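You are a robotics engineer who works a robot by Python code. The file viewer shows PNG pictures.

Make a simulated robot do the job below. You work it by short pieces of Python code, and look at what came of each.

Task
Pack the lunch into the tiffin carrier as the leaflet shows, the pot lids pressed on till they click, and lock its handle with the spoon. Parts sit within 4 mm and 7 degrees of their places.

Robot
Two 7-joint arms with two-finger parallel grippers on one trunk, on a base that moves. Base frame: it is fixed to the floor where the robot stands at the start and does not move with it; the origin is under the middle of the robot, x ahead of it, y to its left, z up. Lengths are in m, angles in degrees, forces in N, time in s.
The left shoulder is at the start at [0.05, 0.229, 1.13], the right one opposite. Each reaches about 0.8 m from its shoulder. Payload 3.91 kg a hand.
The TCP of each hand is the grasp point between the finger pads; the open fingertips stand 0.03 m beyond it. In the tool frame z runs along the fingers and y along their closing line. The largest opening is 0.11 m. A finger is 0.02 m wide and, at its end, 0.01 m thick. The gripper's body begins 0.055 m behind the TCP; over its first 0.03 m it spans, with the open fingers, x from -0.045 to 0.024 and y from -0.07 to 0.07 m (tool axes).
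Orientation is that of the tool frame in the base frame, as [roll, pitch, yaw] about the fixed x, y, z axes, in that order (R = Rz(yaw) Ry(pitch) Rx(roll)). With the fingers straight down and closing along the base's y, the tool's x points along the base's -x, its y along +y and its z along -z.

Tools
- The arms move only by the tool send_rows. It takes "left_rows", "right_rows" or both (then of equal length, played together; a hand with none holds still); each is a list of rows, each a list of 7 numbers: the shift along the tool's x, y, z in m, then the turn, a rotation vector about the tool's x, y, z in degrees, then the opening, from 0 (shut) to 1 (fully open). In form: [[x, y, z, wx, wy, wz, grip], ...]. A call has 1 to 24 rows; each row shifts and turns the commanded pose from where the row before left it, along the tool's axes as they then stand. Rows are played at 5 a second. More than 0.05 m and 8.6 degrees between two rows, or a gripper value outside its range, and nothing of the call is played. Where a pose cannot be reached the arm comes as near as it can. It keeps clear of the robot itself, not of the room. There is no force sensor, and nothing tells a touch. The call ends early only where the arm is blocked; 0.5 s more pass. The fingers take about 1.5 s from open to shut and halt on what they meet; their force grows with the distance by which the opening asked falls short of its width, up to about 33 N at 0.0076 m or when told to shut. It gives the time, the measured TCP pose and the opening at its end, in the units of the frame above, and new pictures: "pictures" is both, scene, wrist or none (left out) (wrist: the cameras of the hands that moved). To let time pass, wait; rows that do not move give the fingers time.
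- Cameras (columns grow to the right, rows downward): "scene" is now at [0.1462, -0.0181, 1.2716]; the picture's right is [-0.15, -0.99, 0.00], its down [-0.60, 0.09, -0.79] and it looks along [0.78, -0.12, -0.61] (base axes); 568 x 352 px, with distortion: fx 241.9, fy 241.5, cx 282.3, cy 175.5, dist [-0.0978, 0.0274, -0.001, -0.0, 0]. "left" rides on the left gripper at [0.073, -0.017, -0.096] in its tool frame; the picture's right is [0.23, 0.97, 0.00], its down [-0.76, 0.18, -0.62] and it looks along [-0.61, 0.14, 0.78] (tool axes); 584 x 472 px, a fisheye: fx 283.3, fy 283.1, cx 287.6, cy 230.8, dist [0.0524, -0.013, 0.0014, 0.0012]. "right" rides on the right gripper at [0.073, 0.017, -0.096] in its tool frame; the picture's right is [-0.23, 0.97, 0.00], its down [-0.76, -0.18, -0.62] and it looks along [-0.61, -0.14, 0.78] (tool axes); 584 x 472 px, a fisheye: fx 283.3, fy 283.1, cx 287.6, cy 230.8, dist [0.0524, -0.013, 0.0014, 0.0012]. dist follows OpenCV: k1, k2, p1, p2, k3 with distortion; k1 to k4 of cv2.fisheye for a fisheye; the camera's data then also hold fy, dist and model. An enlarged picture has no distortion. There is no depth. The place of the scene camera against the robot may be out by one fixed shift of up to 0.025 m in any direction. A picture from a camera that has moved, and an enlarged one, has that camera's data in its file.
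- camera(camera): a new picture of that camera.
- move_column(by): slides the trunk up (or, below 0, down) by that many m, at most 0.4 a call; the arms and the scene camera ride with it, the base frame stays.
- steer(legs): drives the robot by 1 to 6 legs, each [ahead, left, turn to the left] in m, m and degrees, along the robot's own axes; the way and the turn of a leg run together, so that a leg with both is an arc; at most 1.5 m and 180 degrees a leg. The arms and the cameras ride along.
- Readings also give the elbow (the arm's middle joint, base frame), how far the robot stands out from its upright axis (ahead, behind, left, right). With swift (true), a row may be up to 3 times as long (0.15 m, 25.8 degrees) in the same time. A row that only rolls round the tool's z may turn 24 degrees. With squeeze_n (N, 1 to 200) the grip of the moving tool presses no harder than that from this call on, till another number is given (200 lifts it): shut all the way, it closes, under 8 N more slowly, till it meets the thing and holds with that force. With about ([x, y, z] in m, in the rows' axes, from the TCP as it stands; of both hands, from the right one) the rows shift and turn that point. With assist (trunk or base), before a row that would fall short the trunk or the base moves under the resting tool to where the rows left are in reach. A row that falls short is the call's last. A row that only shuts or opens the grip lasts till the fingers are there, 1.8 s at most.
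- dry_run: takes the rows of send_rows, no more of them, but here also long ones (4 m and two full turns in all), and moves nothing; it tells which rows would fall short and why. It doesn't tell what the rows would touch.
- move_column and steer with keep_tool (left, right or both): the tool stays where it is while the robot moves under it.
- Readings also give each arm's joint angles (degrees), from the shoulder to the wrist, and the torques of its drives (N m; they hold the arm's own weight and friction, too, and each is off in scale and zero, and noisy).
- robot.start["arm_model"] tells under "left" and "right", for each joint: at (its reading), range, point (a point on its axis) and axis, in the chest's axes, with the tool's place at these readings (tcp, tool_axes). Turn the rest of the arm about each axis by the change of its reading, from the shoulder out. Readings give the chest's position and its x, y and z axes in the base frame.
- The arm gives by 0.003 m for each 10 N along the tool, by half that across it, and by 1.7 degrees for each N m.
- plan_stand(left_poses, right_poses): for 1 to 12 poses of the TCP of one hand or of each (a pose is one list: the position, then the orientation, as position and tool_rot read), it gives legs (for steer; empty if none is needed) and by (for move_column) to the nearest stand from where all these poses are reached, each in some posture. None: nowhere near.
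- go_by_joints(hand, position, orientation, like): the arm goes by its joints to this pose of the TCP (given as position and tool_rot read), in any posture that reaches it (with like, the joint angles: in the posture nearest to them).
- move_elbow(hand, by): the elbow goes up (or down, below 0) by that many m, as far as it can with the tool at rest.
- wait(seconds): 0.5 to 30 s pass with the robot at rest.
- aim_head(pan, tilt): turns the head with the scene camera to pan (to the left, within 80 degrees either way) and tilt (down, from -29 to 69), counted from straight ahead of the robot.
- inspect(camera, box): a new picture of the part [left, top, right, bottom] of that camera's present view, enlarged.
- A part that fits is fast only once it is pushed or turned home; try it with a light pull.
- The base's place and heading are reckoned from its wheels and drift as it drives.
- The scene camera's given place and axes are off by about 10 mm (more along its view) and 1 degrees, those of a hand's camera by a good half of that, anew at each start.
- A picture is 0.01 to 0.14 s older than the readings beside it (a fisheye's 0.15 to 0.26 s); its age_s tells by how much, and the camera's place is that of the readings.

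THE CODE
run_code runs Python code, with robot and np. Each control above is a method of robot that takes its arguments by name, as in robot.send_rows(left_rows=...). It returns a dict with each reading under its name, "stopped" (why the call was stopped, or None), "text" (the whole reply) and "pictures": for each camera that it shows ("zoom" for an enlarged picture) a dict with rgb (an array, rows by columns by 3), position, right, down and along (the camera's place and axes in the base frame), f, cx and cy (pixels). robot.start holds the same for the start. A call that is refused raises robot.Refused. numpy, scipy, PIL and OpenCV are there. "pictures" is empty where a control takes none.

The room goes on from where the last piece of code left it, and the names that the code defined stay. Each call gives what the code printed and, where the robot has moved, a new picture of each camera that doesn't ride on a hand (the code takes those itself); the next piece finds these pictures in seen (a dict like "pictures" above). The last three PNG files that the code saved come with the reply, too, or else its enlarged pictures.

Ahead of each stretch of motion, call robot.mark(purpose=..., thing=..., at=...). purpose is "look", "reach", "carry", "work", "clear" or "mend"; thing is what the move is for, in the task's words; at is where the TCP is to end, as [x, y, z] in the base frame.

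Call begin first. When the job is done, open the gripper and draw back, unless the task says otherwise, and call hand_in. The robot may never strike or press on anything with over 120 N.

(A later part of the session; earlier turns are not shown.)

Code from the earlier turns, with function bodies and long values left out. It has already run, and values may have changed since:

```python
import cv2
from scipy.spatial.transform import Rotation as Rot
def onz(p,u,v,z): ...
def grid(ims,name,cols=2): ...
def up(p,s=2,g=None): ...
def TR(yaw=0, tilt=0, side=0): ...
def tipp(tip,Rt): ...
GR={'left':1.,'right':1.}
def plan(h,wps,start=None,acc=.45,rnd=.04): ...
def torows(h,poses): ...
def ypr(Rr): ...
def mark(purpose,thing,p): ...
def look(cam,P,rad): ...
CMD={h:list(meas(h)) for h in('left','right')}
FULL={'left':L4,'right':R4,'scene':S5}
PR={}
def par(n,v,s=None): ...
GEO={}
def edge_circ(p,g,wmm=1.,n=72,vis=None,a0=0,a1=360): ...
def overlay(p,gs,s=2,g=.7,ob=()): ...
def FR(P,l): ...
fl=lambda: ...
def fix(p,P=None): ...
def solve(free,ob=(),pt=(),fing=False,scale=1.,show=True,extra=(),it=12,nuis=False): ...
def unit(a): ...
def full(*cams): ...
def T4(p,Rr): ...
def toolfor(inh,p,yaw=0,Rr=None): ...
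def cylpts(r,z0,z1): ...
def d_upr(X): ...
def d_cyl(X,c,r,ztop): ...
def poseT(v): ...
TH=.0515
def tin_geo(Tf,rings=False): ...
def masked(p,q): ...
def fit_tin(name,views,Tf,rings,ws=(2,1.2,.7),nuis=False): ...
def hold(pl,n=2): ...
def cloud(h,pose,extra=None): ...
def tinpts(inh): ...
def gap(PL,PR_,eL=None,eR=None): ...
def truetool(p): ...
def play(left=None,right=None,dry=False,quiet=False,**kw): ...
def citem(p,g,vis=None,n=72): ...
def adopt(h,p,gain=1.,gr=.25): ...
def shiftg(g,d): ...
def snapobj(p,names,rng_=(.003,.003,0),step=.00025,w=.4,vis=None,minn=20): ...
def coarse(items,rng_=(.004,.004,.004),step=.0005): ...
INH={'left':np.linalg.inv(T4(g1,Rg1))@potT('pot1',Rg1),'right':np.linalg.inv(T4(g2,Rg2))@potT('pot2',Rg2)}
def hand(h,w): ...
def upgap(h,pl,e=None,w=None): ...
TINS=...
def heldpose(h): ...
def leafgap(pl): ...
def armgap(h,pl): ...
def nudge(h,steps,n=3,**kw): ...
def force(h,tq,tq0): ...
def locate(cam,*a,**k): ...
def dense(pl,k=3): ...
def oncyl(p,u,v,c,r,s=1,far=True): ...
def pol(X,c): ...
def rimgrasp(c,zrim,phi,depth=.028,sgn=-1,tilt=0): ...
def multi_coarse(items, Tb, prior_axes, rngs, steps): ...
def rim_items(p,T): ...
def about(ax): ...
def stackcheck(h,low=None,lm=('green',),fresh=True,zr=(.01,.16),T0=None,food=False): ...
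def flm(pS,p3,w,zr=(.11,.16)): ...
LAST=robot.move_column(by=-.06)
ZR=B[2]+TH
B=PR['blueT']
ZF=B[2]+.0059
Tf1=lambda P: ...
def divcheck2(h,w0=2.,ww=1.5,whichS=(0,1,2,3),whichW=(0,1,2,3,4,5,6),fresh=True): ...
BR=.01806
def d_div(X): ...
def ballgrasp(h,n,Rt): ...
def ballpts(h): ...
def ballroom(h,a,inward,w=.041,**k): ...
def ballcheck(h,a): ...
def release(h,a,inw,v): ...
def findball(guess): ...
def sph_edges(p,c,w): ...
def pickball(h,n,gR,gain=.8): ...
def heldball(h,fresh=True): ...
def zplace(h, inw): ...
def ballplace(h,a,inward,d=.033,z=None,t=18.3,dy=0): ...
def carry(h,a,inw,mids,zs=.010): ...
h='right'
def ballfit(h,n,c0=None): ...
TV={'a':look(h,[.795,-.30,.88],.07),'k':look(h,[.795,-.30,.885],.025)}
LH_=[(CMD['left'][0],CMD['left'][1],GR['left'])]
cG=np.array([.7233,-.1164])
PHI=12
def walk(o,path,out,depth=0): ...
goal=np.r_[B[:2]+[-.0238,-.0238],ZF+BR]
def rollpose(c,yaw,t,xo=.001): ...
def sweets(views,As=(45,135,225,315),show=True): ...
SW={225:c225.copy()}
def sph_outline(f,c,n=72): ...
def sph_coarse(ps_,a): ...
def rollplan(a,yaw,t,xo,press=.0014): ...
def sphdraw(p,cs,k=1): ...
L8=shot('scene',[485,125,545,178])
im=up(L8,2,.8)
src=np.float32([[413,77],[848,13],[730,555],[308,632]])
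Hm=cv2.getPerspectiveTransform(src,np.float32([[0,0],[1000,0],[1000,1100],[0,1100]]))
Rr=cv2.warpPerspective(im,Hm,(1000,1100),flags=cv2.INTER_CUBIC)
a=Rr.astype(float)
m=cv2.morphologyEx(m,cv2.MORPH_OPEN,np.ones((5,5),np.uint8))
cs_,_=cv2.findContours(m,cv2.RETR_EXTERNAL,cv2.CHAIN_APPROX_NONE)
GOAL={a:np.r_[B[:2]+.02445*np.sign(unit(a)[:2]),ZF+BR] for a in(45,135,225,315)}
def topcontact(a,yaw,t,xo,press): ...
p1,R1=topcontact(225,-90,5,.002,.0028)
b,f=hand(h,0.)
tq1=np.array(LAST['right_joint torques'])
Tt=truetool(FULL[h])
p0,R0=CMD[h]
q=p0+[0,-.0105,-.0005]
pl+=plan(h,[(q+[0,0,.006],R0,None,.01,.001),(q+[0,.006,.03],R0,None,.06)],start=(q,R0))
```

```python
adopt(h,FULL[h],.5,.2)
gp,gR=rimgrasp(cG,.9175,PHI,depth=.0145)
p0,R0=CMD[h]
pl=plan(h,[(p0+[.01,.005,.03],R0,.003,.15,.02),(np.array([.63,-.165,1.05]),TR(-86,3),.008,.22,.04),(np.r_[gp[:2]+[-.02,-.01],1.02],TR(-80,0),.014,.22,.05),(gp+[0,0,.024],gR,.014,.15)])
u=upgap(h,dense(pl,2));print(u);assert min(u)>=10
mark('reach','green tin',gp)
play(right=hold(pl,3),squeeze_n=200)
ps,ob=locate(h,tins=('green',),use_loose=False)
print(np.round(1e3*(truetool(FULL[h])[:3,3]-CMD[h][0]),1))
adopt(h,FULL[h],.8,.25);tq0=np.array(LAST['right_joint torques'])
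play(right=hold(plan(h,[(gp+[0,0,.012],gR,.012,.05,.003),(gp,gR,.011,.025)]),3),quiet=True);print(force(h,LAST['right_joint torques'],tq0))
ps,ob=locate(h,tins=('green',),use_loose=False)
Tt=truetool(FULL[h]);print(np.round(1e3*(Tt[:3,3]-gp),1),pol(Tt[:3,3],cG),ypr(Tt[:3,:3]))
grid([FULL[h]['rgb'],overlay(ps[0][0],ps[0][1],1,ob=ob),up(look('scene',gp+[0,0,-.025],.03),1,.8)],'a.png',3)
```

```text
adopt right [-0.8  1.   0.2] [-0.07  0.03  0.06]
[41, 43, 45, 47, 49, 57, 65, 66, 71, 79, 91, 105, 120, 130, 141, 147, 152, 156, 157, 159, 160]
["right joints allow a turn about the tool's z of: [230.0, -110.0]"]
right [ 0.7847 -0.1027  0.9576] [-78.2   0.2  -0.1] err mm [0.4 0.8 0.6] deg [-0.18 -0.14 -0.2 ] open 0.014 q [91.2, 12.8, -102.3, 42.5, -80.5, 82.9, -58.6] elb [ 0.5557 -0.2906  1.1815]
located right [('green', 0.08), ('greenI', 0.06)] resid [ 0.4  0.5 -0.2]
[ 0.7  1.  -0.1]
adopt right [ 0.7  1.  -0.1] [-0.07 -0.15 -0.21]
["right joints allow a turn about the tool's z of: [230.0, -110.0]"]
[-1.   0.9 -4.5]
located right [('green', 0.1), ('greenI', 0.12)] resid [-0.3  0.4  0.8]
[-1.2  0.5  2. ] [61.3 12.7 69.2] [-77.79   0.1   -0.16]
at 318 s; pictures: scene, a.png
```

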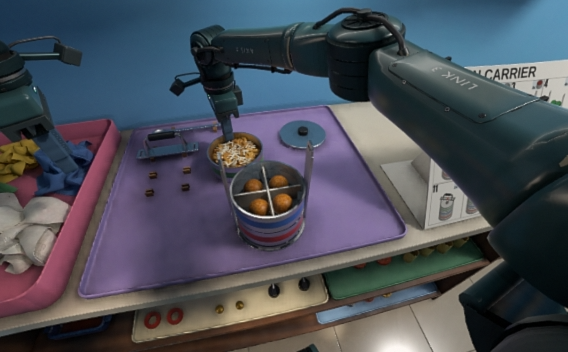

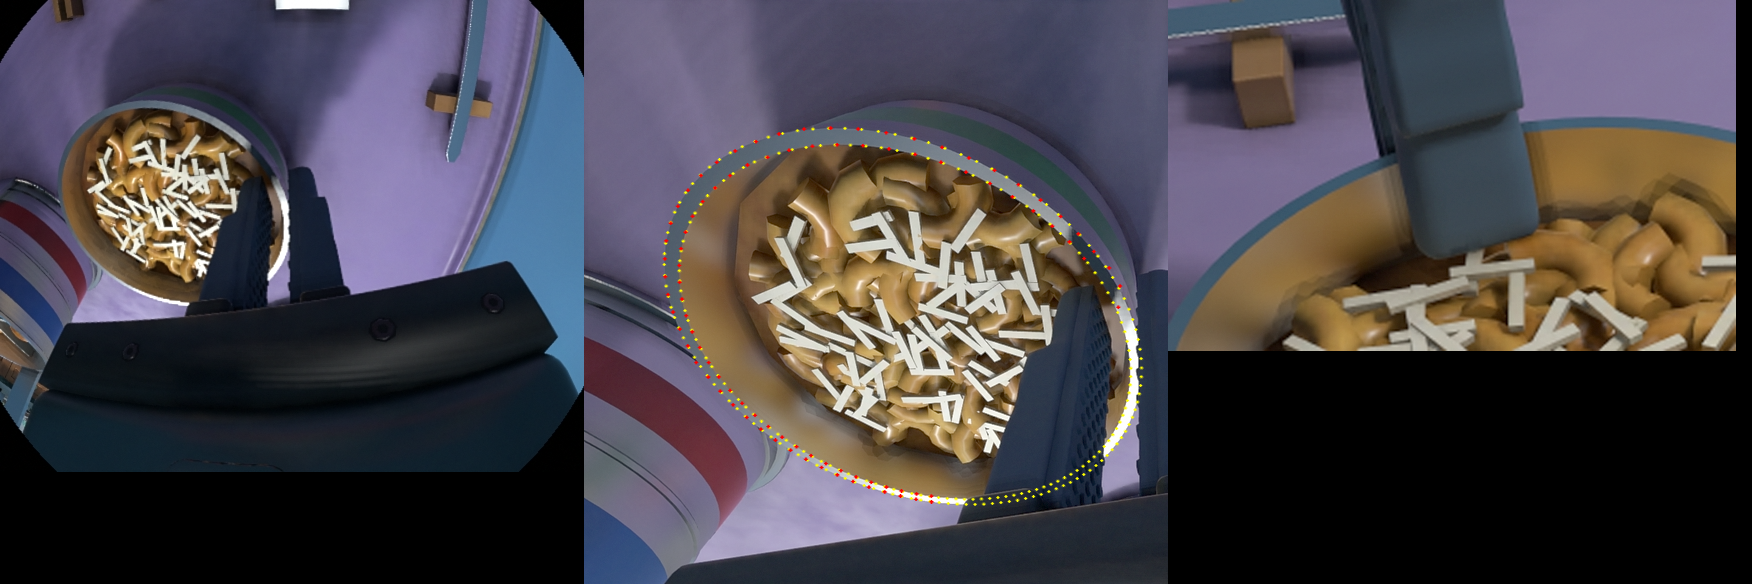

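```python
q=gp+[.001,-.0003,.0017]
play(right=[(q,gR,GR[h]),(q,gR,0.),(q,gR,0.)]);tq1=np.array(LAST['right_joint torques'])
full(h);ps,ob=locate(h,tins=('green',),use_loose=False);Tt=truetool(FULL[h]);print(pol(Tt[:3,3],cG))
TG0=T4(np.r_[cG,PR['zt'][0]],np.eye(3));INH[h]=np.linalg.inv(Tt)@TG0;INH0=INH[h].copy()
mark('carry','green tin',CMD[h][0]+[0,0,.012])
nudge(h,[([0,0,.012],.025)],n=3);print(force(h,LAST['right_joint torques'],tq1))
full(h);full('scene');locate('scene',tins=('blue',),use_loose=False)
Tb=heldpose(h);p2=look(h,Tb[:3,3]+[0,0,.04],.075);p1=look('scene',Tb[:3,3]+[0,0,.025],.075)
G=tin_geo(lambda P:Tb)
grid([overlay(p,[g(PR) for g in G.values()],1) for p in(p1,p2)],'a.png',2)
```

```text
["right joints allow a turn about the tool's z of: [230.0, -110.0]"]
right [ 0.7821 -0.1024  0.9359] [-77.6   0.    0.3] err mm [-3.2  1.3  1.2] deg [-0.06  0.29  0.4 ] open 0.0039 q [89.1, 12.5, -102.5, 41.7, -80.9, 81.2, -59.7] elb [ 0.5526 -0.2894  1.1695]
located right [('green', 0.13), ('greenI', 0.07)] resid [ 0.5 -0.  -0.2]
[62.6 12.2 69.3]
["right joints allow a turn about the tool's z of: [230.0, -110.0]"]
right [ 0.7844 -0.1018  0.9484] [-77.8   0.   -0.3] err mm [-0.9  1.9  1.7] deg [ 0.06 -0.29  0.2 ] open 0.0039 q [90.3, 13.4, -102.3, 43.7, -81.1, 81.6, -58.6] elb [ 0.5541 -0.2922  1.1805]
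[-2.1 -0.7  5. ]
located scene [('blueO', 0.07), ('blueIn', 0.05)] resid [-1.  -0.5 -0.5]
at 320 s; pictures: scene, a.png
```

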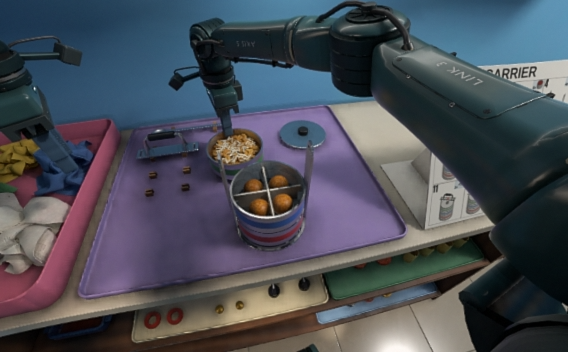

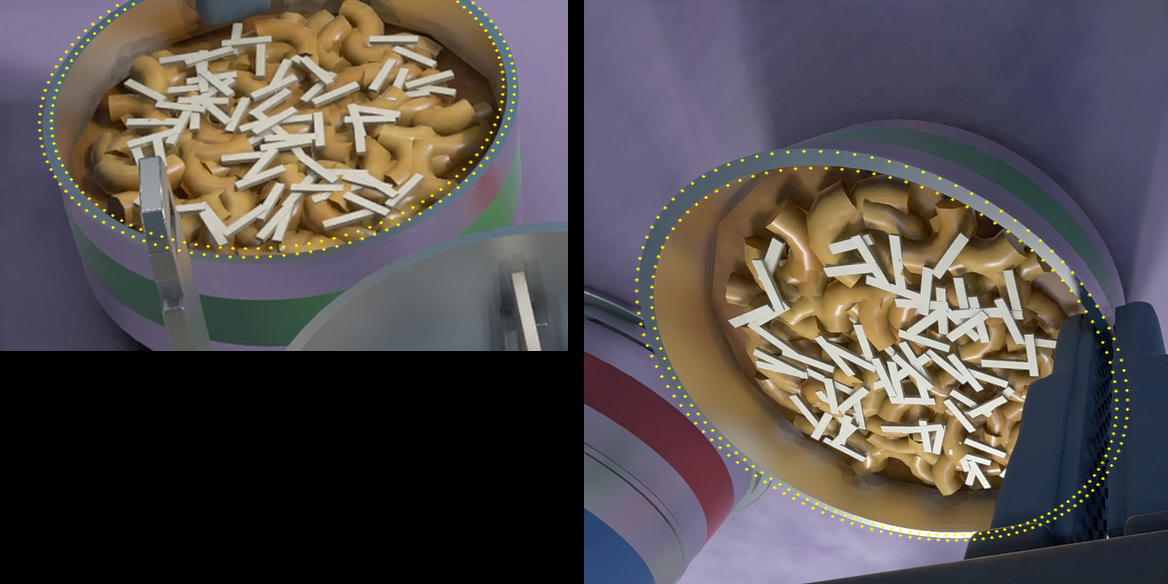

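```python
par('obj',np.zeros(6),[.002,.002,.002,.03,.03,.0005]);Tf=lambda P:Tb@poseT(P['obj'])
G,obw=fit_tin('obj',[p2],Tf,False,ws=(1,.6,.4));Tb2=Tf(PR)
print(Tb2[:3,3],Rot.from_matrix(Tb2[:3,:3]).as_euler('xyz',degrees=True))
INH[h]=np.linalg.inv(truetool(FULL[h]))@Tb2
TINS.pop('green',None)
C0=(B[:2]*2+PR['fr'][:2])/3;zb=ZR+.014;YG=-24
def tinpose(c,z,yaw=0): return toolfor(INH['right'],np.r_[c[:2],z],yaw)
w=[tinpose(cG+[-.003,-.003],.93,-2)+(None,.09,.02),tinpose(cG+[-.02,-.025],zb+.004,-10)+(None,.12,.025),tinpose(C0+[.09,0],zb+.002,YG)+(None,.13,.025),tinpose(C0+[.048,0],zb,YG)+(None,.08)]
pl=plan(h,w,acc=.2);tpn=tinpts(INH[h])
print(len(pl),upgap(h,pl,tpn),gap(LH_,pl,None,tpn),[int(1e3*d_cyl(tpn@q[1].T+q[0],C0,.0643,ZR)) for q in pl],armgap(h,pl))
play(right=pl+[tinpose(C0,zb,YG)+(0,),tinpose(C0,ZR-.006,YG)+(0,)],dry=True)
```

```text
obj [ 0.0011 -0.0003  0.0008 -0.015  -0.0156  0.    ] +- [0.5 0.2 0.4 2.9 4.7 0.5]
res med 0.22 p90 0.48
[ 0.7252 -0.1167  0.8777] [-0.7989 -1.4436 -0.1329]
13 [94, 93, 91, 88, 83, 78, 67, 53, 41, 31, 22, 14, 10] [149, 141, 135, 133, 135, 139, 145, 150, 158, 160, 158, 155, 154] [49, 48, 46, 41, 34, 26, 19, 16, 16, 15, 15, 14, 14] [133, 144, 155, 168, 184, 199, 209, 213, 214, 213, 210, 207, 206]
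every row is in reach
at 320 s; pictures: scene
```

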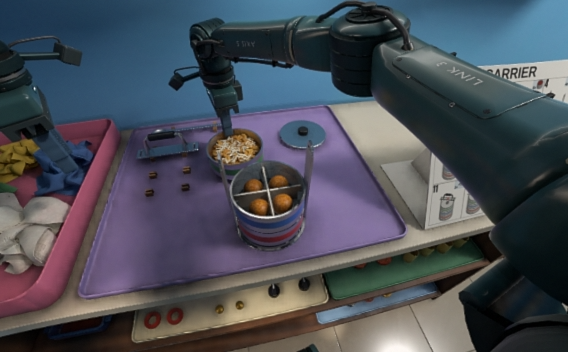

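```python
mark('carry','green tin',tinpose(C0,ZR-.005,YG)[0])
play(right=hold(pl,3))
full(h);full('scene')
Tb=heldpose(h);p2=look(h,Tb[:3,3]+[0,0,.04],.075)
g0=np.r_[.0624*unit(PHI)[:2],TH-.006]
AX=[about(unit(PHI+90)),about([0,0,1]),about(unit(PHI))]
b=multi_coarse(rim_items(p2,Tb),Tb,AX,(.05,.016,.03),(.005,.008,.006));print(b[2])
Tb1=Tb@poseT(b[1]);par('obj',np.zeros(6),[.001,.001,.001,.02,.02,.0005]);Tf=lambda P:Tb1@poseT(P['obj'])
G,obw=fit_tin('obj',[p2],Tf,False,ws=(.8,.5,.4));Tb2=Tf(PR);INH[h]=np.linalg.inv(truetool(FULL[h]))@Tb2
print(Tb2[:3,3],Rot.from_matrix(Tb2[:3,:3]).as_euler('xyz',degrees=True))
T=stackcheck(h,lm=(),food=True)
```

```text
["right joints allow a turn about the tool's z of: [190.0, -160.0]"]
right [ 0.6587 -0.1785  1.0497] [-101.78   -0.9     1.  ] err mm [-2.7  2.1  0.2] deg [-0.19  0.04 -0.01] open 0.004 q [105.7, 42.0, -101.4, 94.6, -77.4, 87.7, -13.1] elb [ 0.5171 -0.448   1.2435]
(np.float64(-0.01500000000000002), np.float64(0.008), np.float64(0.017999999999999988))
obj [-0.0007  0.0003 -0.0005 -0.0014  0.0089  0.    ] +- [0.4 0.2 0.3 2.7 3.  0.5]
res med 0.08 p90 0.21
[ 0.5992 -0.1658  0.98  ] [  0.9374  -0.1992 -23.5293]
no landmark for right
scene alone [-0.9 -0.   0. ]
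tin [ 0.5987 -0.1658  0.9796] - frame [ 45.7   1.4 113.9] [  0.92  -0.14 -23.53] res [0.06, 0.04, 0.07, 0.09, 0.21, 0.27, 0.09, 0.26, 0.22] true-CMD [-1.8  0.8 -0.4]
at 324 s; pictures: scene, a.png
```

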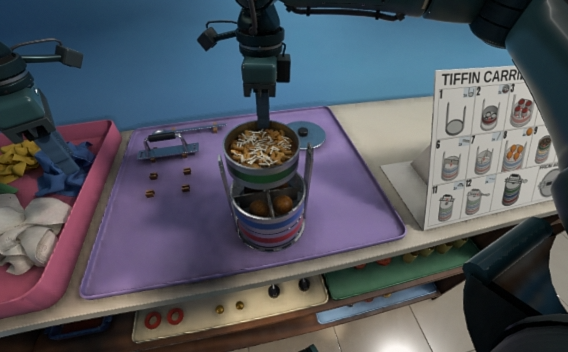

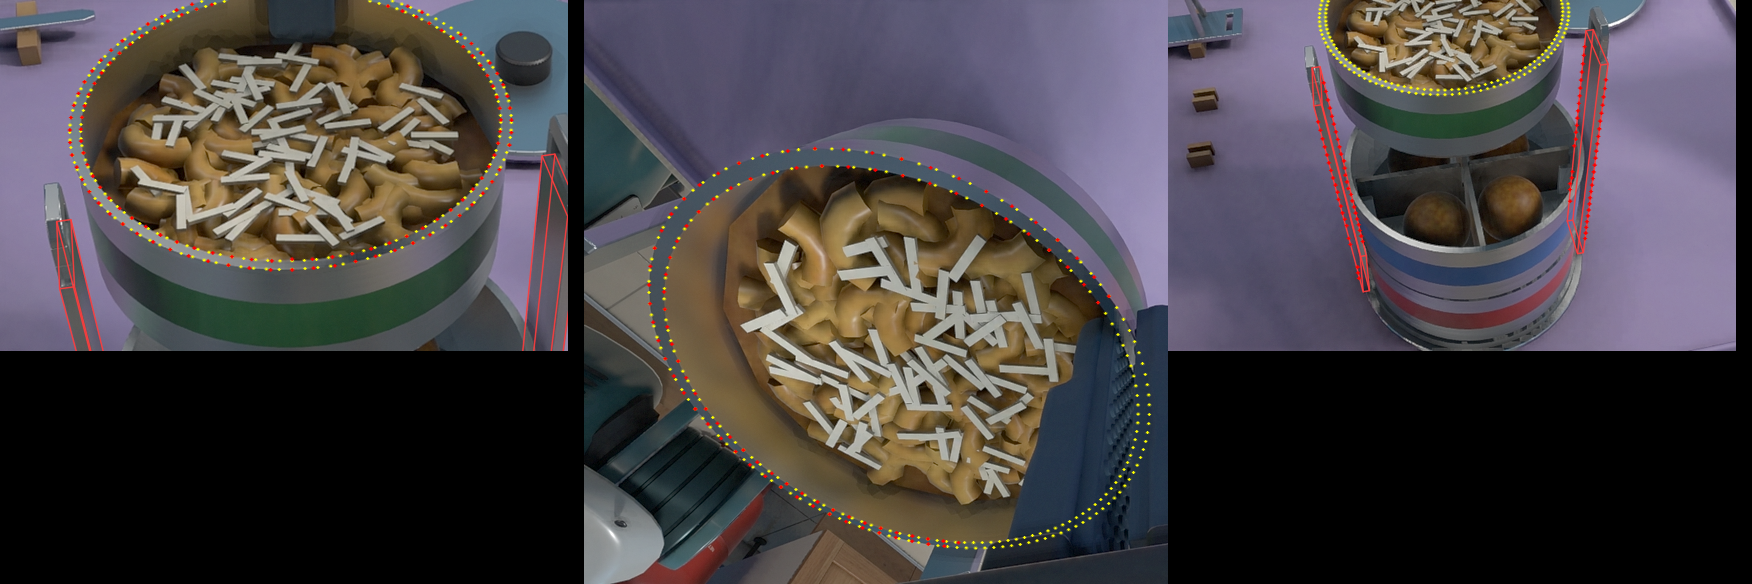

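```python
adopt(h,FULL[h],.9,.5)
C0=np.array([(B[0]*2+PR['fr'][0])/3,PR['fr'][1]-.0002])
w=[tinpose(C0+[.032,0],ZR+.011,YG)+(None,.04,.004),tinpose(C0+[.0,0],ZR+.008,YG)+(None,.045,.004),tinpose(C0,ZR+.004,YG)+(None,.025)]
play(right=hold(plan(h,w,acc=.25),3))
T=stackcheck(h,lm=(),food=True);print(np.round(1e3*(T[:2,3]-B[:2]),1))
```

```text
adopt right [-1.8  0.8 -0.4] [-0.18 -0.01  0.  ]
["right joints allow a turn about the tool's z of: [180.0, -160.0]"]
right [ 0.6142 -0.1818  1.0417] [-102.    -0.1    1.5] err mm [ 0.3 -0.8  0.9] deg [0.1  0.21 0.26] open 0.004 q [108.1, 45.2, -103.4, 105.4, -76.4, 86.4, -5.8] elb [ 0.5058 -0.4615  1.2473]
no landmark for right
scene alone [-0.  -0.9  0. ]
tin [ 0.5523 -0.1688  0.9725] - frame [ -0.7  -1.6 106.7] [  0.09   0.27 -23.83] res [0.06, 0.07, 0.11, 0.07, 0.34, 0.12, 0.09, 0.17] true-CMD [ 0.1 -1.3  0.5]
[ 0.1 -1.7]
at 326 s; pictures: scene, a.png
```

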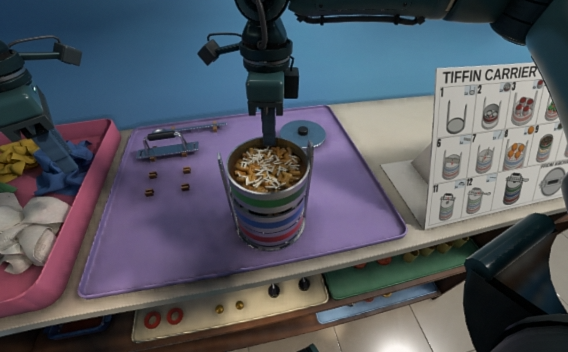

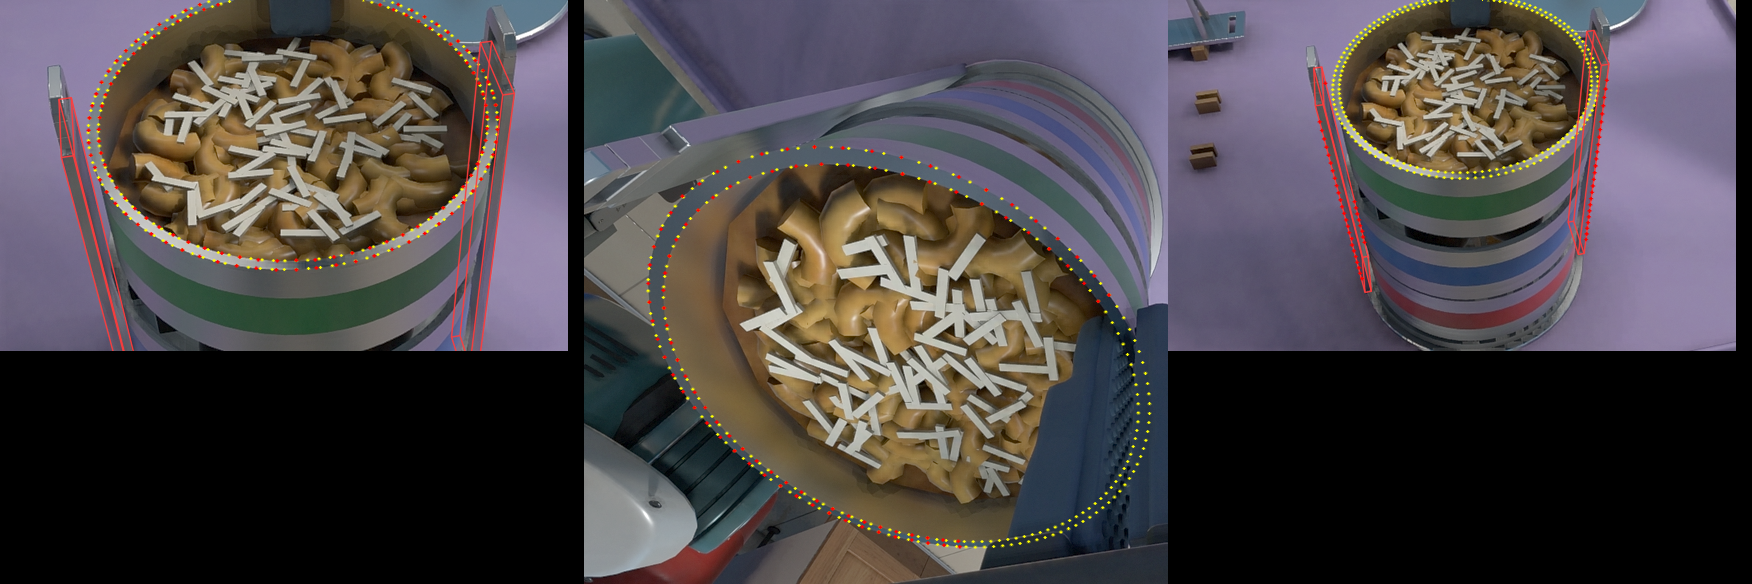

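```python
tq0=np.array(LAST['right_joint torques'])
adopt(h,FULL[h],1,0)
d=np.r_[B[:2]-T[:2,3],0]*.85
nudge(h,[(d+[0,0,-.002],.012),(d+[0,0,-.0108],.015)])
print(force(h,LAST['right_joint torques'],tq0))
T=stackcheck(h,lm=(),food=True,zr=(.01,.16));print(np.round(1e3*(T[:3,3]-B[:3]),1))
pa=look('scene',np.r_[C0+[-.06,0],ZR],.04);pb=look(h,np.r_[C0+[.045,.045],ZR],.035)
grid([up(pa,1,.7),up(pb,1,.7)],'b.png',2)
```

```text
adopt right [ 0.1 -1.3  0.5] [0.19 0.23 0.18]
["right joints allow a turn about the tool's z of: [180.0, -160.0]"]
right [ 0.614  -0.1816  1.0322] [-102.    -0.1    1.6] err mm [ 0.1 -0.7  1.7] deg [0.12 0.31 0.26] open 0.004 q [106.9, 44.8, -103.8, 105.2, -77.3, 85.4, -5.6] elb [ 0.5082 -0.4607  1.2422]
[ 1.1  0.6 -3.6]
no landmark for right
scene alone [1.2 0.3 0. ]
tin [ 0.5526 -0.1673  0.963 ] - frame [-0.3 -0.  97.3] [ -0.06   0.36 -23.86] res [0.07, 0.06, 0.13, 0.08, 0.42, 0.14, 0.1, 0.22] true-CMD [0.5 0.1 1. ]
[ 0.4 -0.2 46.8]
at 327 s; pictures: scene, a.png, b.png
```

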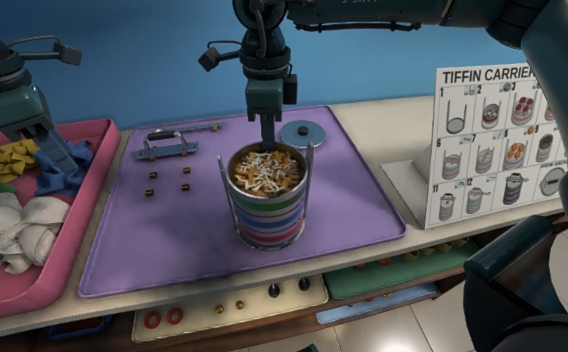

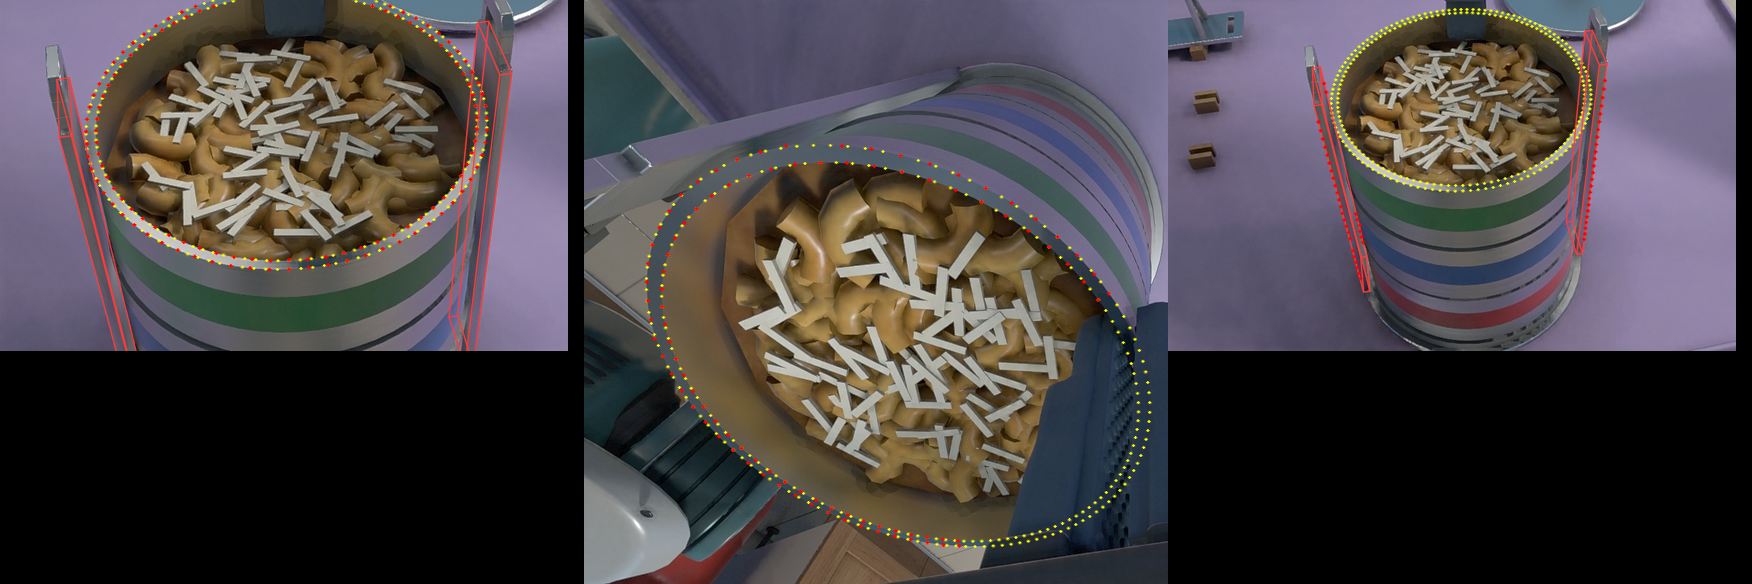

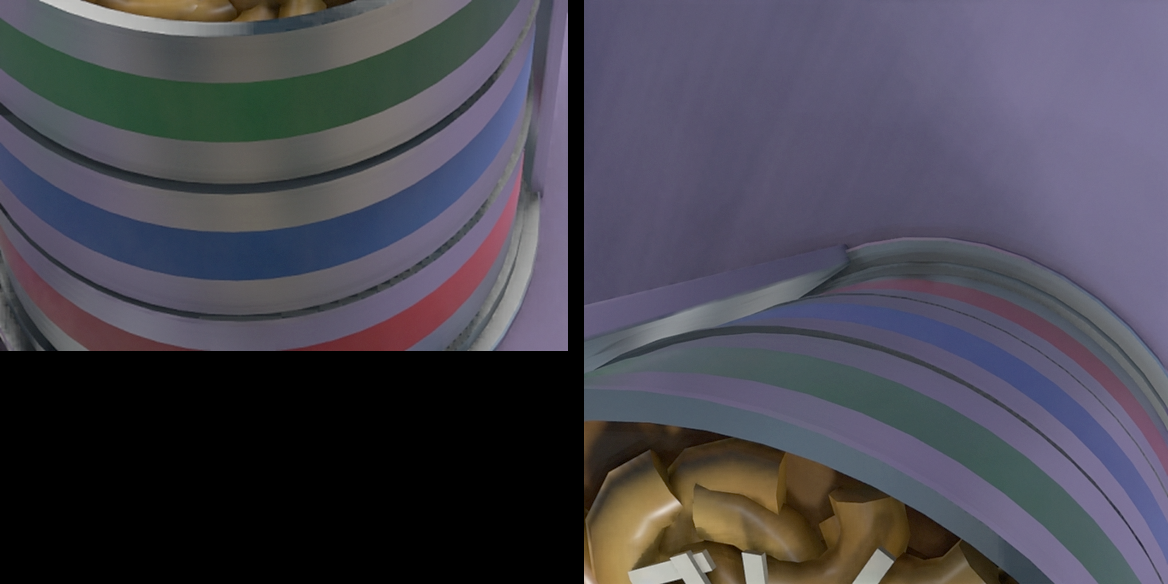

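```python
par('greenT',np.r_[T[:2,3],B[2]+.0463,0,0,0],[.001,.001,.0007,.005,.005,.001])
fs=fix(TV['s'])
for z in(.872,.874,.876,.878): print(z,[np.round(onz(fs,u-584,v_-584,z)[:2],4) for u,v_ in((632,745),(1116,760),(865,609),(875,898))])
for z in(.886,.889,.892): print('knob',z,[np.round(onz(fs,u-584,v_-584,z)[:2],4) for u,v_ in((824,708),(931,710),(877,674),(877,738))])
grid([up(TV['s'],3,.7)],'a.png',1);grid([up(TV['b'],1,.7),up(TV['c'],1,.7),up(TV['a'],1,.7)],'b.png',3)
```

```text
0.872 [array([ 0.8205, -0.2402]), array([ 0.7887, -0.3642]), array([ 0.8695, -0.3171]), array([ 0.747 , -0.2872])]
0.874 [array([ 0.8178, -0.2397]), array([ 0.7862, -0.3631]), array([ 0.8667, -0.3162]), array([ 0.7447, -0.2865])]
0.876 [array([ 0.8152, -0.2392]), array([ 0.7837, -0.3619]), array([ 0.8638, -0.3153]), array([ 0.7424, -0.2857])]
0.878 [array([ 0.8126, -0.2386]), array([ 0.7813, -0.3608]), array([ 0.8609, -0.3144]), array([ 0.7402, -0.285 ])]
knob 0.886 [array([ 0.8077, -0.2888]), array([ 0.8013, -0.3159]), array([ 0.8195, -0.3063]), array([ 0.7924, -0.299 ])]
knob 0.889 [array([ 0.8037, -0.2876]), array([ 0.7974, -0.3146]), array([ 0.8155, -0.305 ]), array([ 0.7886, -0.2977])]
knob 0.892 [array([ 0.7997, -0.2865]), array([ 0.7934, -0.3132]), array([ 0.8114, -0.3037]), array([ 0.7847, -0.2965])]
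at 327 s; pictures: a.png, b.png
```

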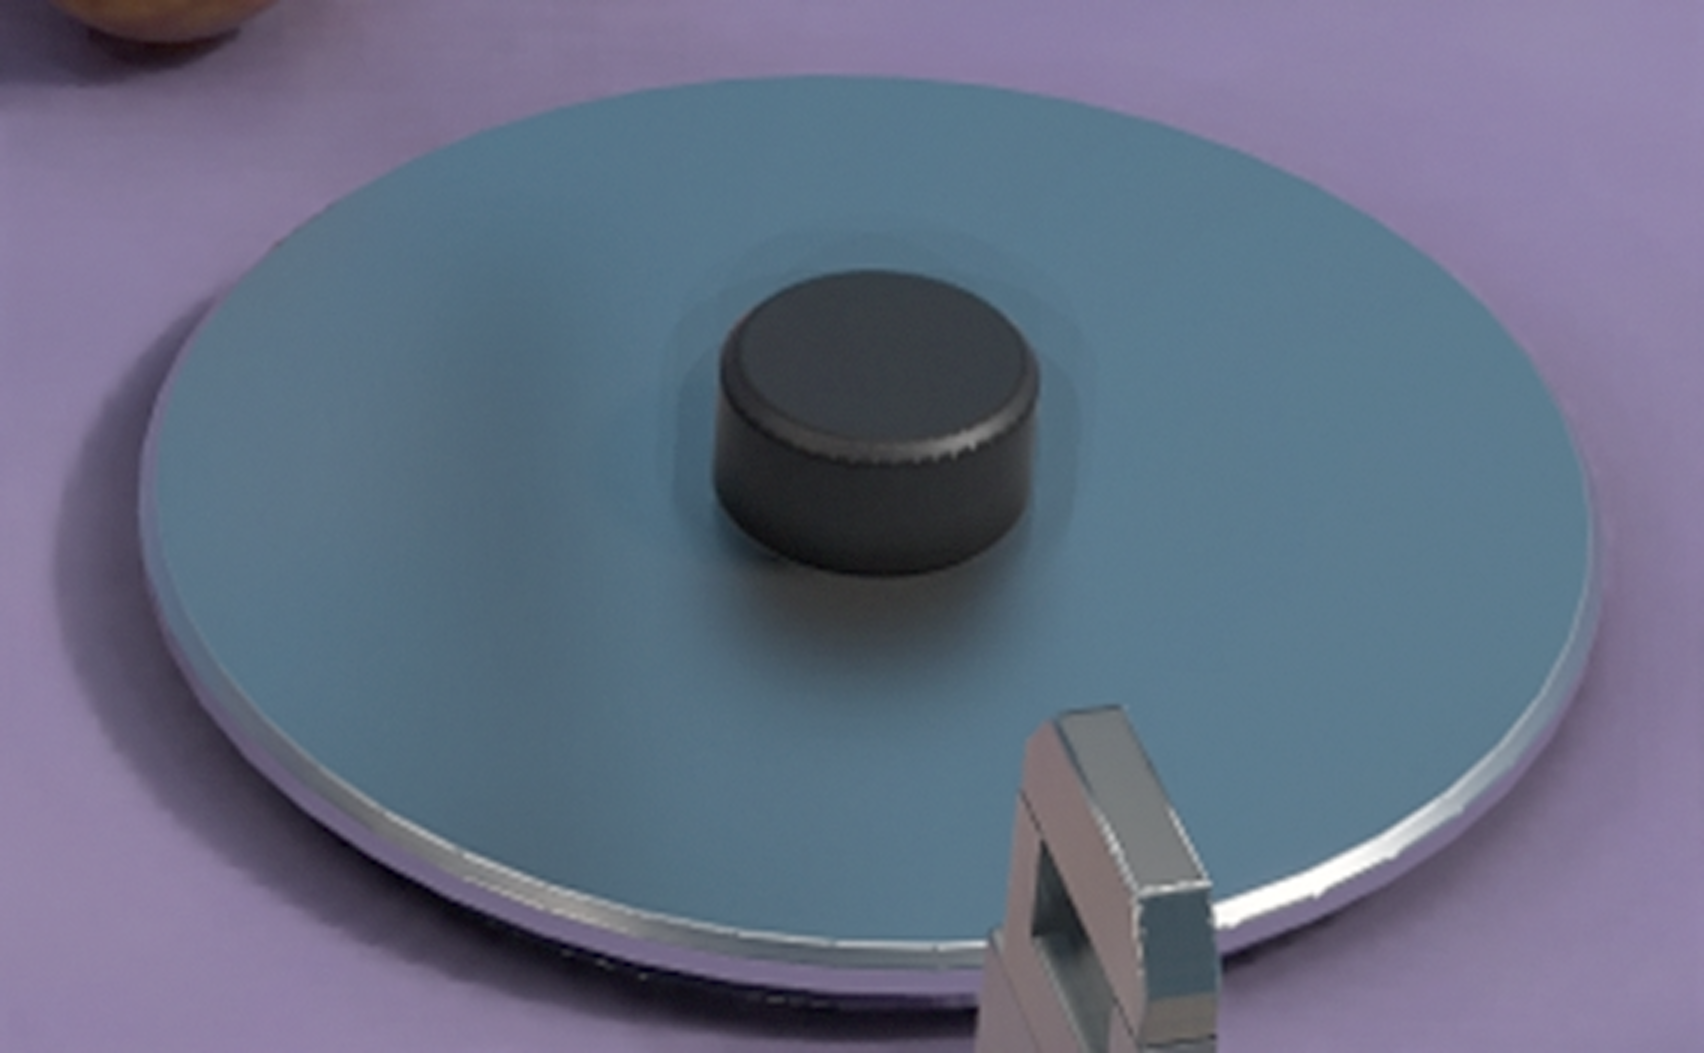

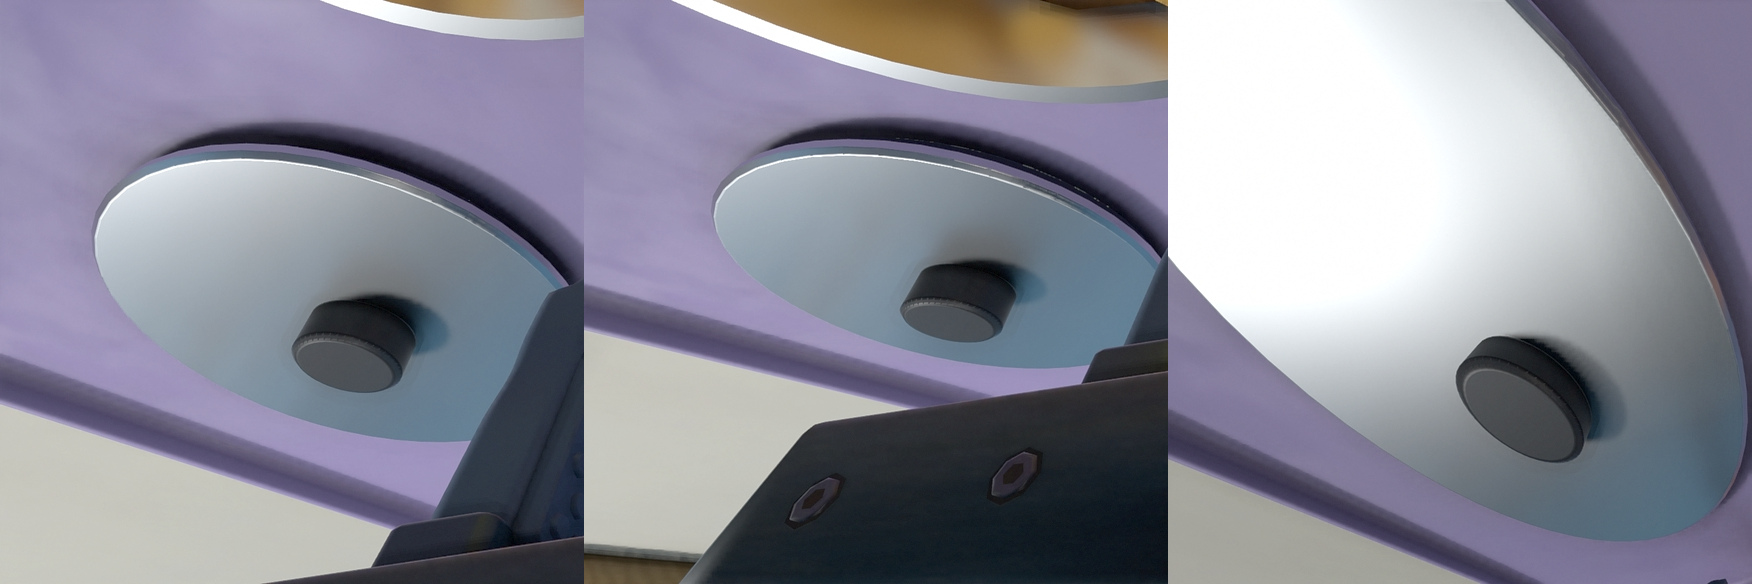

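```python
par('tl',[.8005,-.3005],[.005,.005]);par('tld',[.876,.0628,.8905,.0125],[.003,.002,.003,.001])
GEO['tlF']=lambda P:('c',P['tl'],P['tld'][0],P['tld'][0],P['tld'][1]);GEO['tlK']=lambda P:('c',P['tl'],P['tld'][2],P['tld'][2],P['tld'][3])
def P3(l,s): return np.array([[(u+.5)/s-.5,(v_+.5)/s-.5] for u,v_ in l])
ob=[(TV['s'],'tlF',P3([(155,490),(1590,530),(830,76),(900,942),(400,175),(1350,212),(420,838),(1400,815)],3)),(TV['s'],'tlK',P3([(738,355),(1022,358),(878,270),(882,444),(780,415),(980,418)],3)),
(TV['b'],'tlF',P3([(97,240),(245,159),(430,441),(150,335),(460,215),(260,404)],1)),(TV['b'],'tlK',P3([(298,353),(393,378),(335,341),(360,392)],1)),
(TV['c'],'tlF',P3([(716-584,212),(850-584,155),(1060-584,368),(800-584,295),(1060-584,205)],1))]
solve(['tl','tld'],ob,nuis=True)
for w in(.8,.5):
    ob=[(p,n,masked(p,edge_circ(p,GEO[n](PR),w)) if 'open' in p else edge_circ(p,GEO[n](PR),w)) for p in(TV['s'],TV['a'],TV['b'],TV['c']) for n in('tlF','tlK')];ob=[o for o in ob if len(o[2])>8]
    solve(['tl','tld'],ob,nuis=True,show=w==.5)
c_=PR['tl'];print('knob bottom',pol(oncyl(TV['s'],875,577,c_,.0138,3,False),c_),'edge bottom',pol(oncyl(TV['s'],850,991,c_,.0643,3,False),c_),'chamfer',pol(oncyl(TV['s'],850,965,c_,.0643,3,False),c_))
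grid([overlay(p,['tlF','tlK'],1,ob=ob) for p in(TV['s'],TV['a'],TV['b'],TV['c'])],'a.png',2)
```

```text
tl [ 0.8029 -0.3007] +- [0.7 1.3]
tld [0.8765 0.0624 0.8902 0.0121] +- [0.9 0.4 0.9 0.2]
res med 0.41 p90 1.01
tl [ 0.8028 -0.301 ] +- [0.5 0.8]
tld [0.8768 0.0626 0.8907 0.012 ] +- [0.7 0.3 0.6 0.1]
res med 0.14 p90 0.58
knob bottom [ 13.8 167.1  11.3] edge bottom [ 64.3 163.8   7.5] chamfer [ 64.3 163.6  10.3]
at 327 s; pictures: a.png
```

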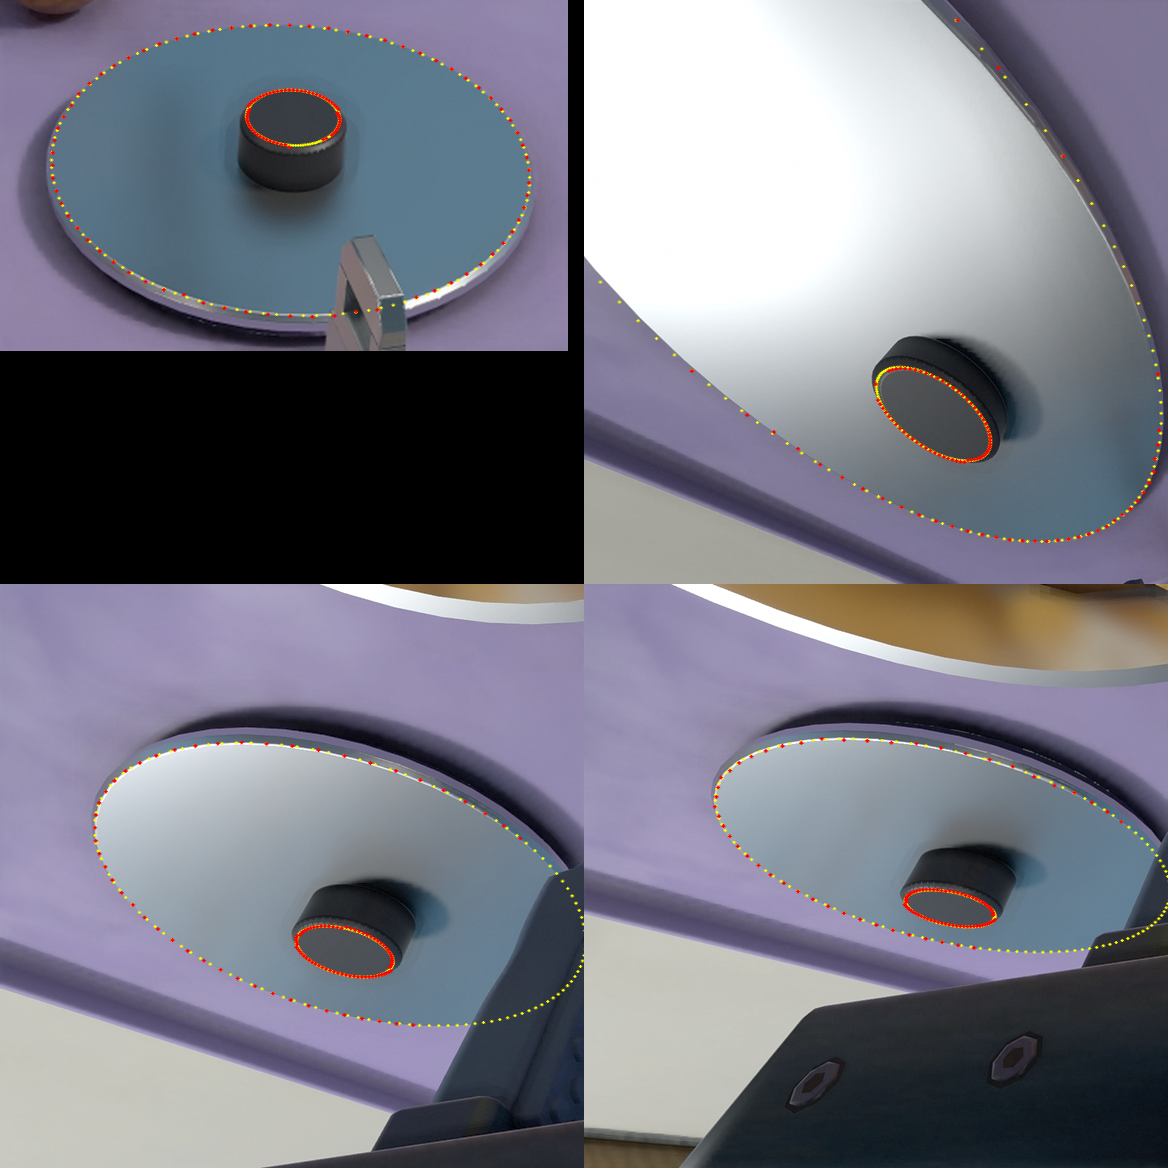

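```python
p0,R0=CMD[h];p0=p0+[0,0,-.0003]
gR=TR(-65,0);gp=tipp(np.r_[PR['tl'],PR['tld'][0]+.0022],gR)
g0=GR[h];GR[h]=.011/.11
pl=plan(h,[(p0+[0,0,.03],R0,.011,.08,.008),(np.array([.70,-.235,1.065]),TR(-88,0),.03,.22,.04),(np.r_[gp[:2]+[-.01,.005],1.0],gR,.045,.22,.04),(gp+[0,0,.028],gR,.045,.15)],start=(p0,R0));GR[h]=g0
full_=pl+[(gp,gR,.4)]
u=upgap(h,dense(pl,2));print(u,armgap(h,full_),leafgap(full_),[int(1e3*d_cyl(cloud(h,q),C0,.0643,1.014)) for q in pl]);assert min(leafgap(full_))>70
mark('clear','green tin',p0+[0,0,.03])
play(right=[(p0,R0,0.),(p0,R0,.011/.11)],quiet=True)
mark('reach','top lid',gp)
play(right=hold(pl,3))
full(h);pw=look(h,np.r_[PR['tl'],.88],.07)
d=coarse([citem(pw,GEO[n](PR)) for n in('tlF','tlK')],(.003,.003,.002),.0004);print(d)
obw=[(pw,n,masked(pw,edge_circ(pw,shiftg(GEO[n](PR),d),.5))) for n in('tlF','tlK')]
solve(['tl','tld'],ob+obw,nuis=True);print(np.round(1e3*(truetool(FULL[h])[:3,3]-CMD[h][0]),1))
GEO['greenO']=lambda P:tin_geo(lambda Q:poseT(Q['greenT']))['o'](P);GEO['greenIn']=lambda P:tin_geo(lambda Q:poseT(Q['greenT']))['i'](P)
TINS.pop('blue',None);TINS['green']=(['greenO','greenIn'],lambda:PR['greenT'][:3]+[0,0,TH])
full('scene');pS=look('scene',FR(PR,[0.0,0,.10]),.125);p3=look('scene',FR(PR,[0,0,.02]),.08);p1=look('scene',PR['greenT'][:3]+[0,0,.04],.075)
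for w in(1.5,.6): fo=flm(pS,p3,w,(.02,.16));ot=snapobj(p1,['greenO','greenIn']);rs=solve(['greenT'],fo+ot,nuis=True,show=False)
print(PR['greenT'],np.round(1e3*(PR['greenT'][:3]-PR['fr'][:3]),1))
grid([overlay(pw,['tlF','tlK'],1,ob=obw),overlay(p1,['greenO','greenIn']+fl(),1,ob=ot),overlay(pS,fl(),1,ob=fo)],'a.png',3)
```

```text
[52, 52, 52, 52, 54, 62, 75, 90, 105, 112, 121, 132, 146, 158, 173, 179, 182, 184, 187, 188, 189] [190, 203, 208, 218, 226, 227, 225, 221, 211, 199, 193, 181] [176, 183, 183, 178, 169, 154, 137, 123, 112, 103, 100, 95] [0, 13, 17, 40, 73, 104, 134, 156, 164, 160, 160]
["right joints allow a turn about the tool's z of: [180.0, -160.0]"]
["right joints allow a turn about the tool's z of: [260.0, -80.0]"]
right [ 0.8024 -0.301   0.9372] [-65.1  -0.1  -0.2] err mm [-0.4  0.   0.2] deg [ 0.18 -0.14 -0.1 ] open 0.0452 q [90.7, 38.5, -103.2, 54.4, -81.9, 79.7, -85.8] elb [ 0.5342 -0.4268  1.1765]
[ 0.0006 -0.0014 -0.0004]
tl [ 0.803  -0.3016] +- [0.4 0.7]
tld [0.8764 0.0627 0.8903 0.012 ] +- [0.6 0.2 0.6 0.1]
res med 0.17 p90 0.62
[-0.4  0.7  0.3]
[ 0.5526 -0.1671  0.9627  0.0002 -0.0005 -0.    ] [-0.3  0.1 96.9]
at 331 s; pictures: scene, a.png
```

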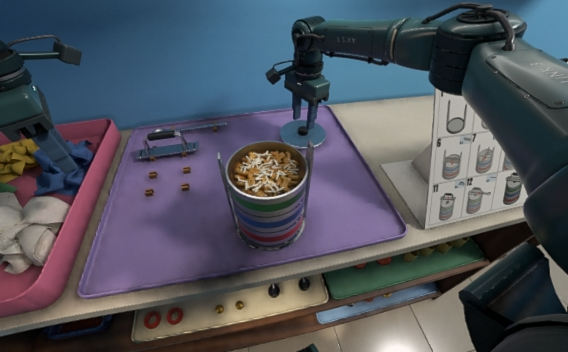

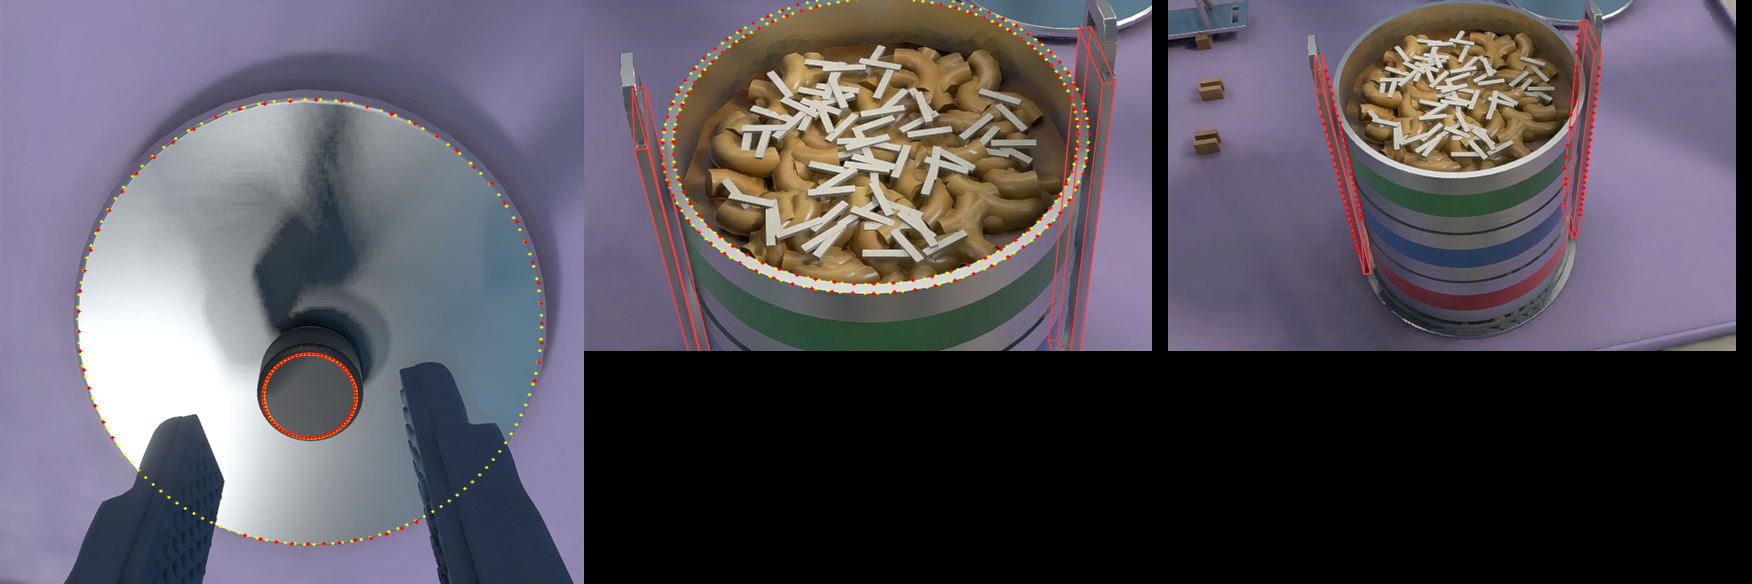

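```python
adopt(h,FULL[h],.7,.25)
gp=tipp(np.r_[PR['tl'],PR['tld'][0]+.002],gR)
pl=plan(h,[(gp+[0,0,.008],gR,.04,.06,.003),(gp,gR,.037,.03)]);play(right=pl+[pl[-1],(gp,gR,0.),(gp,gR,0.)])
ZT=PR['zt'][0];LF=PR['tld'][0]-ZT;LK_=PR['tld'][2]-ZT;print(LF,LK_)
def topgeo(Tf): return {'F':lambda P:(lambda T:('c',[0,0],LF,LF,P['tld'][1],(T[:3,:3],T[:3,3])))(Tf(P)),'K':lambda P:(lambda T:('c',[0,0],LK_,LK_,P['tld'][3],(T[:3,:3],T[:3,3])))(Tf(P))}
full(h);TL0=T4(np.r_[PR['tl'],ZT],np.eye(3));pw=look(h,np.r_[PR['tl'],.88],.07)
d=coarse([citem(pw,GEO[n](PR)) for n in('tlF','tlK')],(.003,.003,.002),.0004)
obw=[(pw,n,masked(pw,edge_circ(pw,shiftg(GEO[n](PR),d),.5))) for n in('tlF','tlK')];rs=solve([],obw,nuis=True,show=False)
INH[h]=np.linalg.inv(truetool(FULL[h]))@TL0;print(np.round(1e3*INH[h][:3,3],1),[round(float(np.median(abs(r))),2) for r in rs])
ZG=PR['greenT'][2]+TH;CG=np.array([PR['greenT'][0],(PR['greenT'][1]+PR['fr'][1])/2]);YL=-10
def toppts(): X=np.vstack([cylpts(.0643,.006,LF),cylpts(.06,0,.006)]);return X@INH['right'][:3,:3].T+INH['right'][:3,3]
w=[tinpose(PR['tl'],.91,0)+(None,.12,.02),tinpose([.73,-.235],ZG+.018,-5)+(None,.22,.05),tinpose(CG+[.095,0],ZG+.014,YL)+(None,.18,.025),tinpose(CG+[.048,0],ZG+.011,YL)+(None,.09)]
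pl=plan(h,w);u=upgap(h,dense(pl,2),toppts());dd=[int(1e3*d_cyl(toppts()@q[1].T+q[0],CG,.0643,ZG)) for q in pl];print(u,dd,gap(LH_,pl))
t_=robot.dry_run(right_rows=torows(h,pl+[tinpose(CG,ZG+.01,YL)+(0,),tinpose(CG,ZG-.007,YL)+(0,)]))['text'];print(t_)
grid([overlay(pw,['tlF','tlK'],1,ob=obw)],'a.png',1)
```

```text
adopt right [-0.4  0.7  0.3] [ 0.2  -0.08 -0.12]
["right joints allow a turn about the tool's z of: [260.0, -80.0]"]
right [ 0.8036 -0.2997  0.9092] [-65.1  -0.1  -0.2] err mm [0.6 1.9 0.8] deg [ 0.18 -0.14 -0.1 ] open 0.0271 q [87.6, 37.4, -103.3, 52.2, -82.3, 77.0, -86.7] elb [ 0.5349 -0.4219  1.1624]
0.010574895969927889 0.02444578503361361
[ 0.7  0.1 41.6] [0.26, 0.18]
[181, 180, 180, 175, 170, 160, 149, 138, 128, 116, 106, 94, 87, 76, 66, 57, 49, 43, 38, 33, 28, 23, 17, 13, 10] [155, 154, 144, 120, 95, 69, 46, 23, 14, 13, 12, 11, 10] [312, 303, 287, 259, 233, 210, 189, 167, 146, 139, 140, 146, 151]
every row is in reach
at 333 s; pictures: scene, a.png
```

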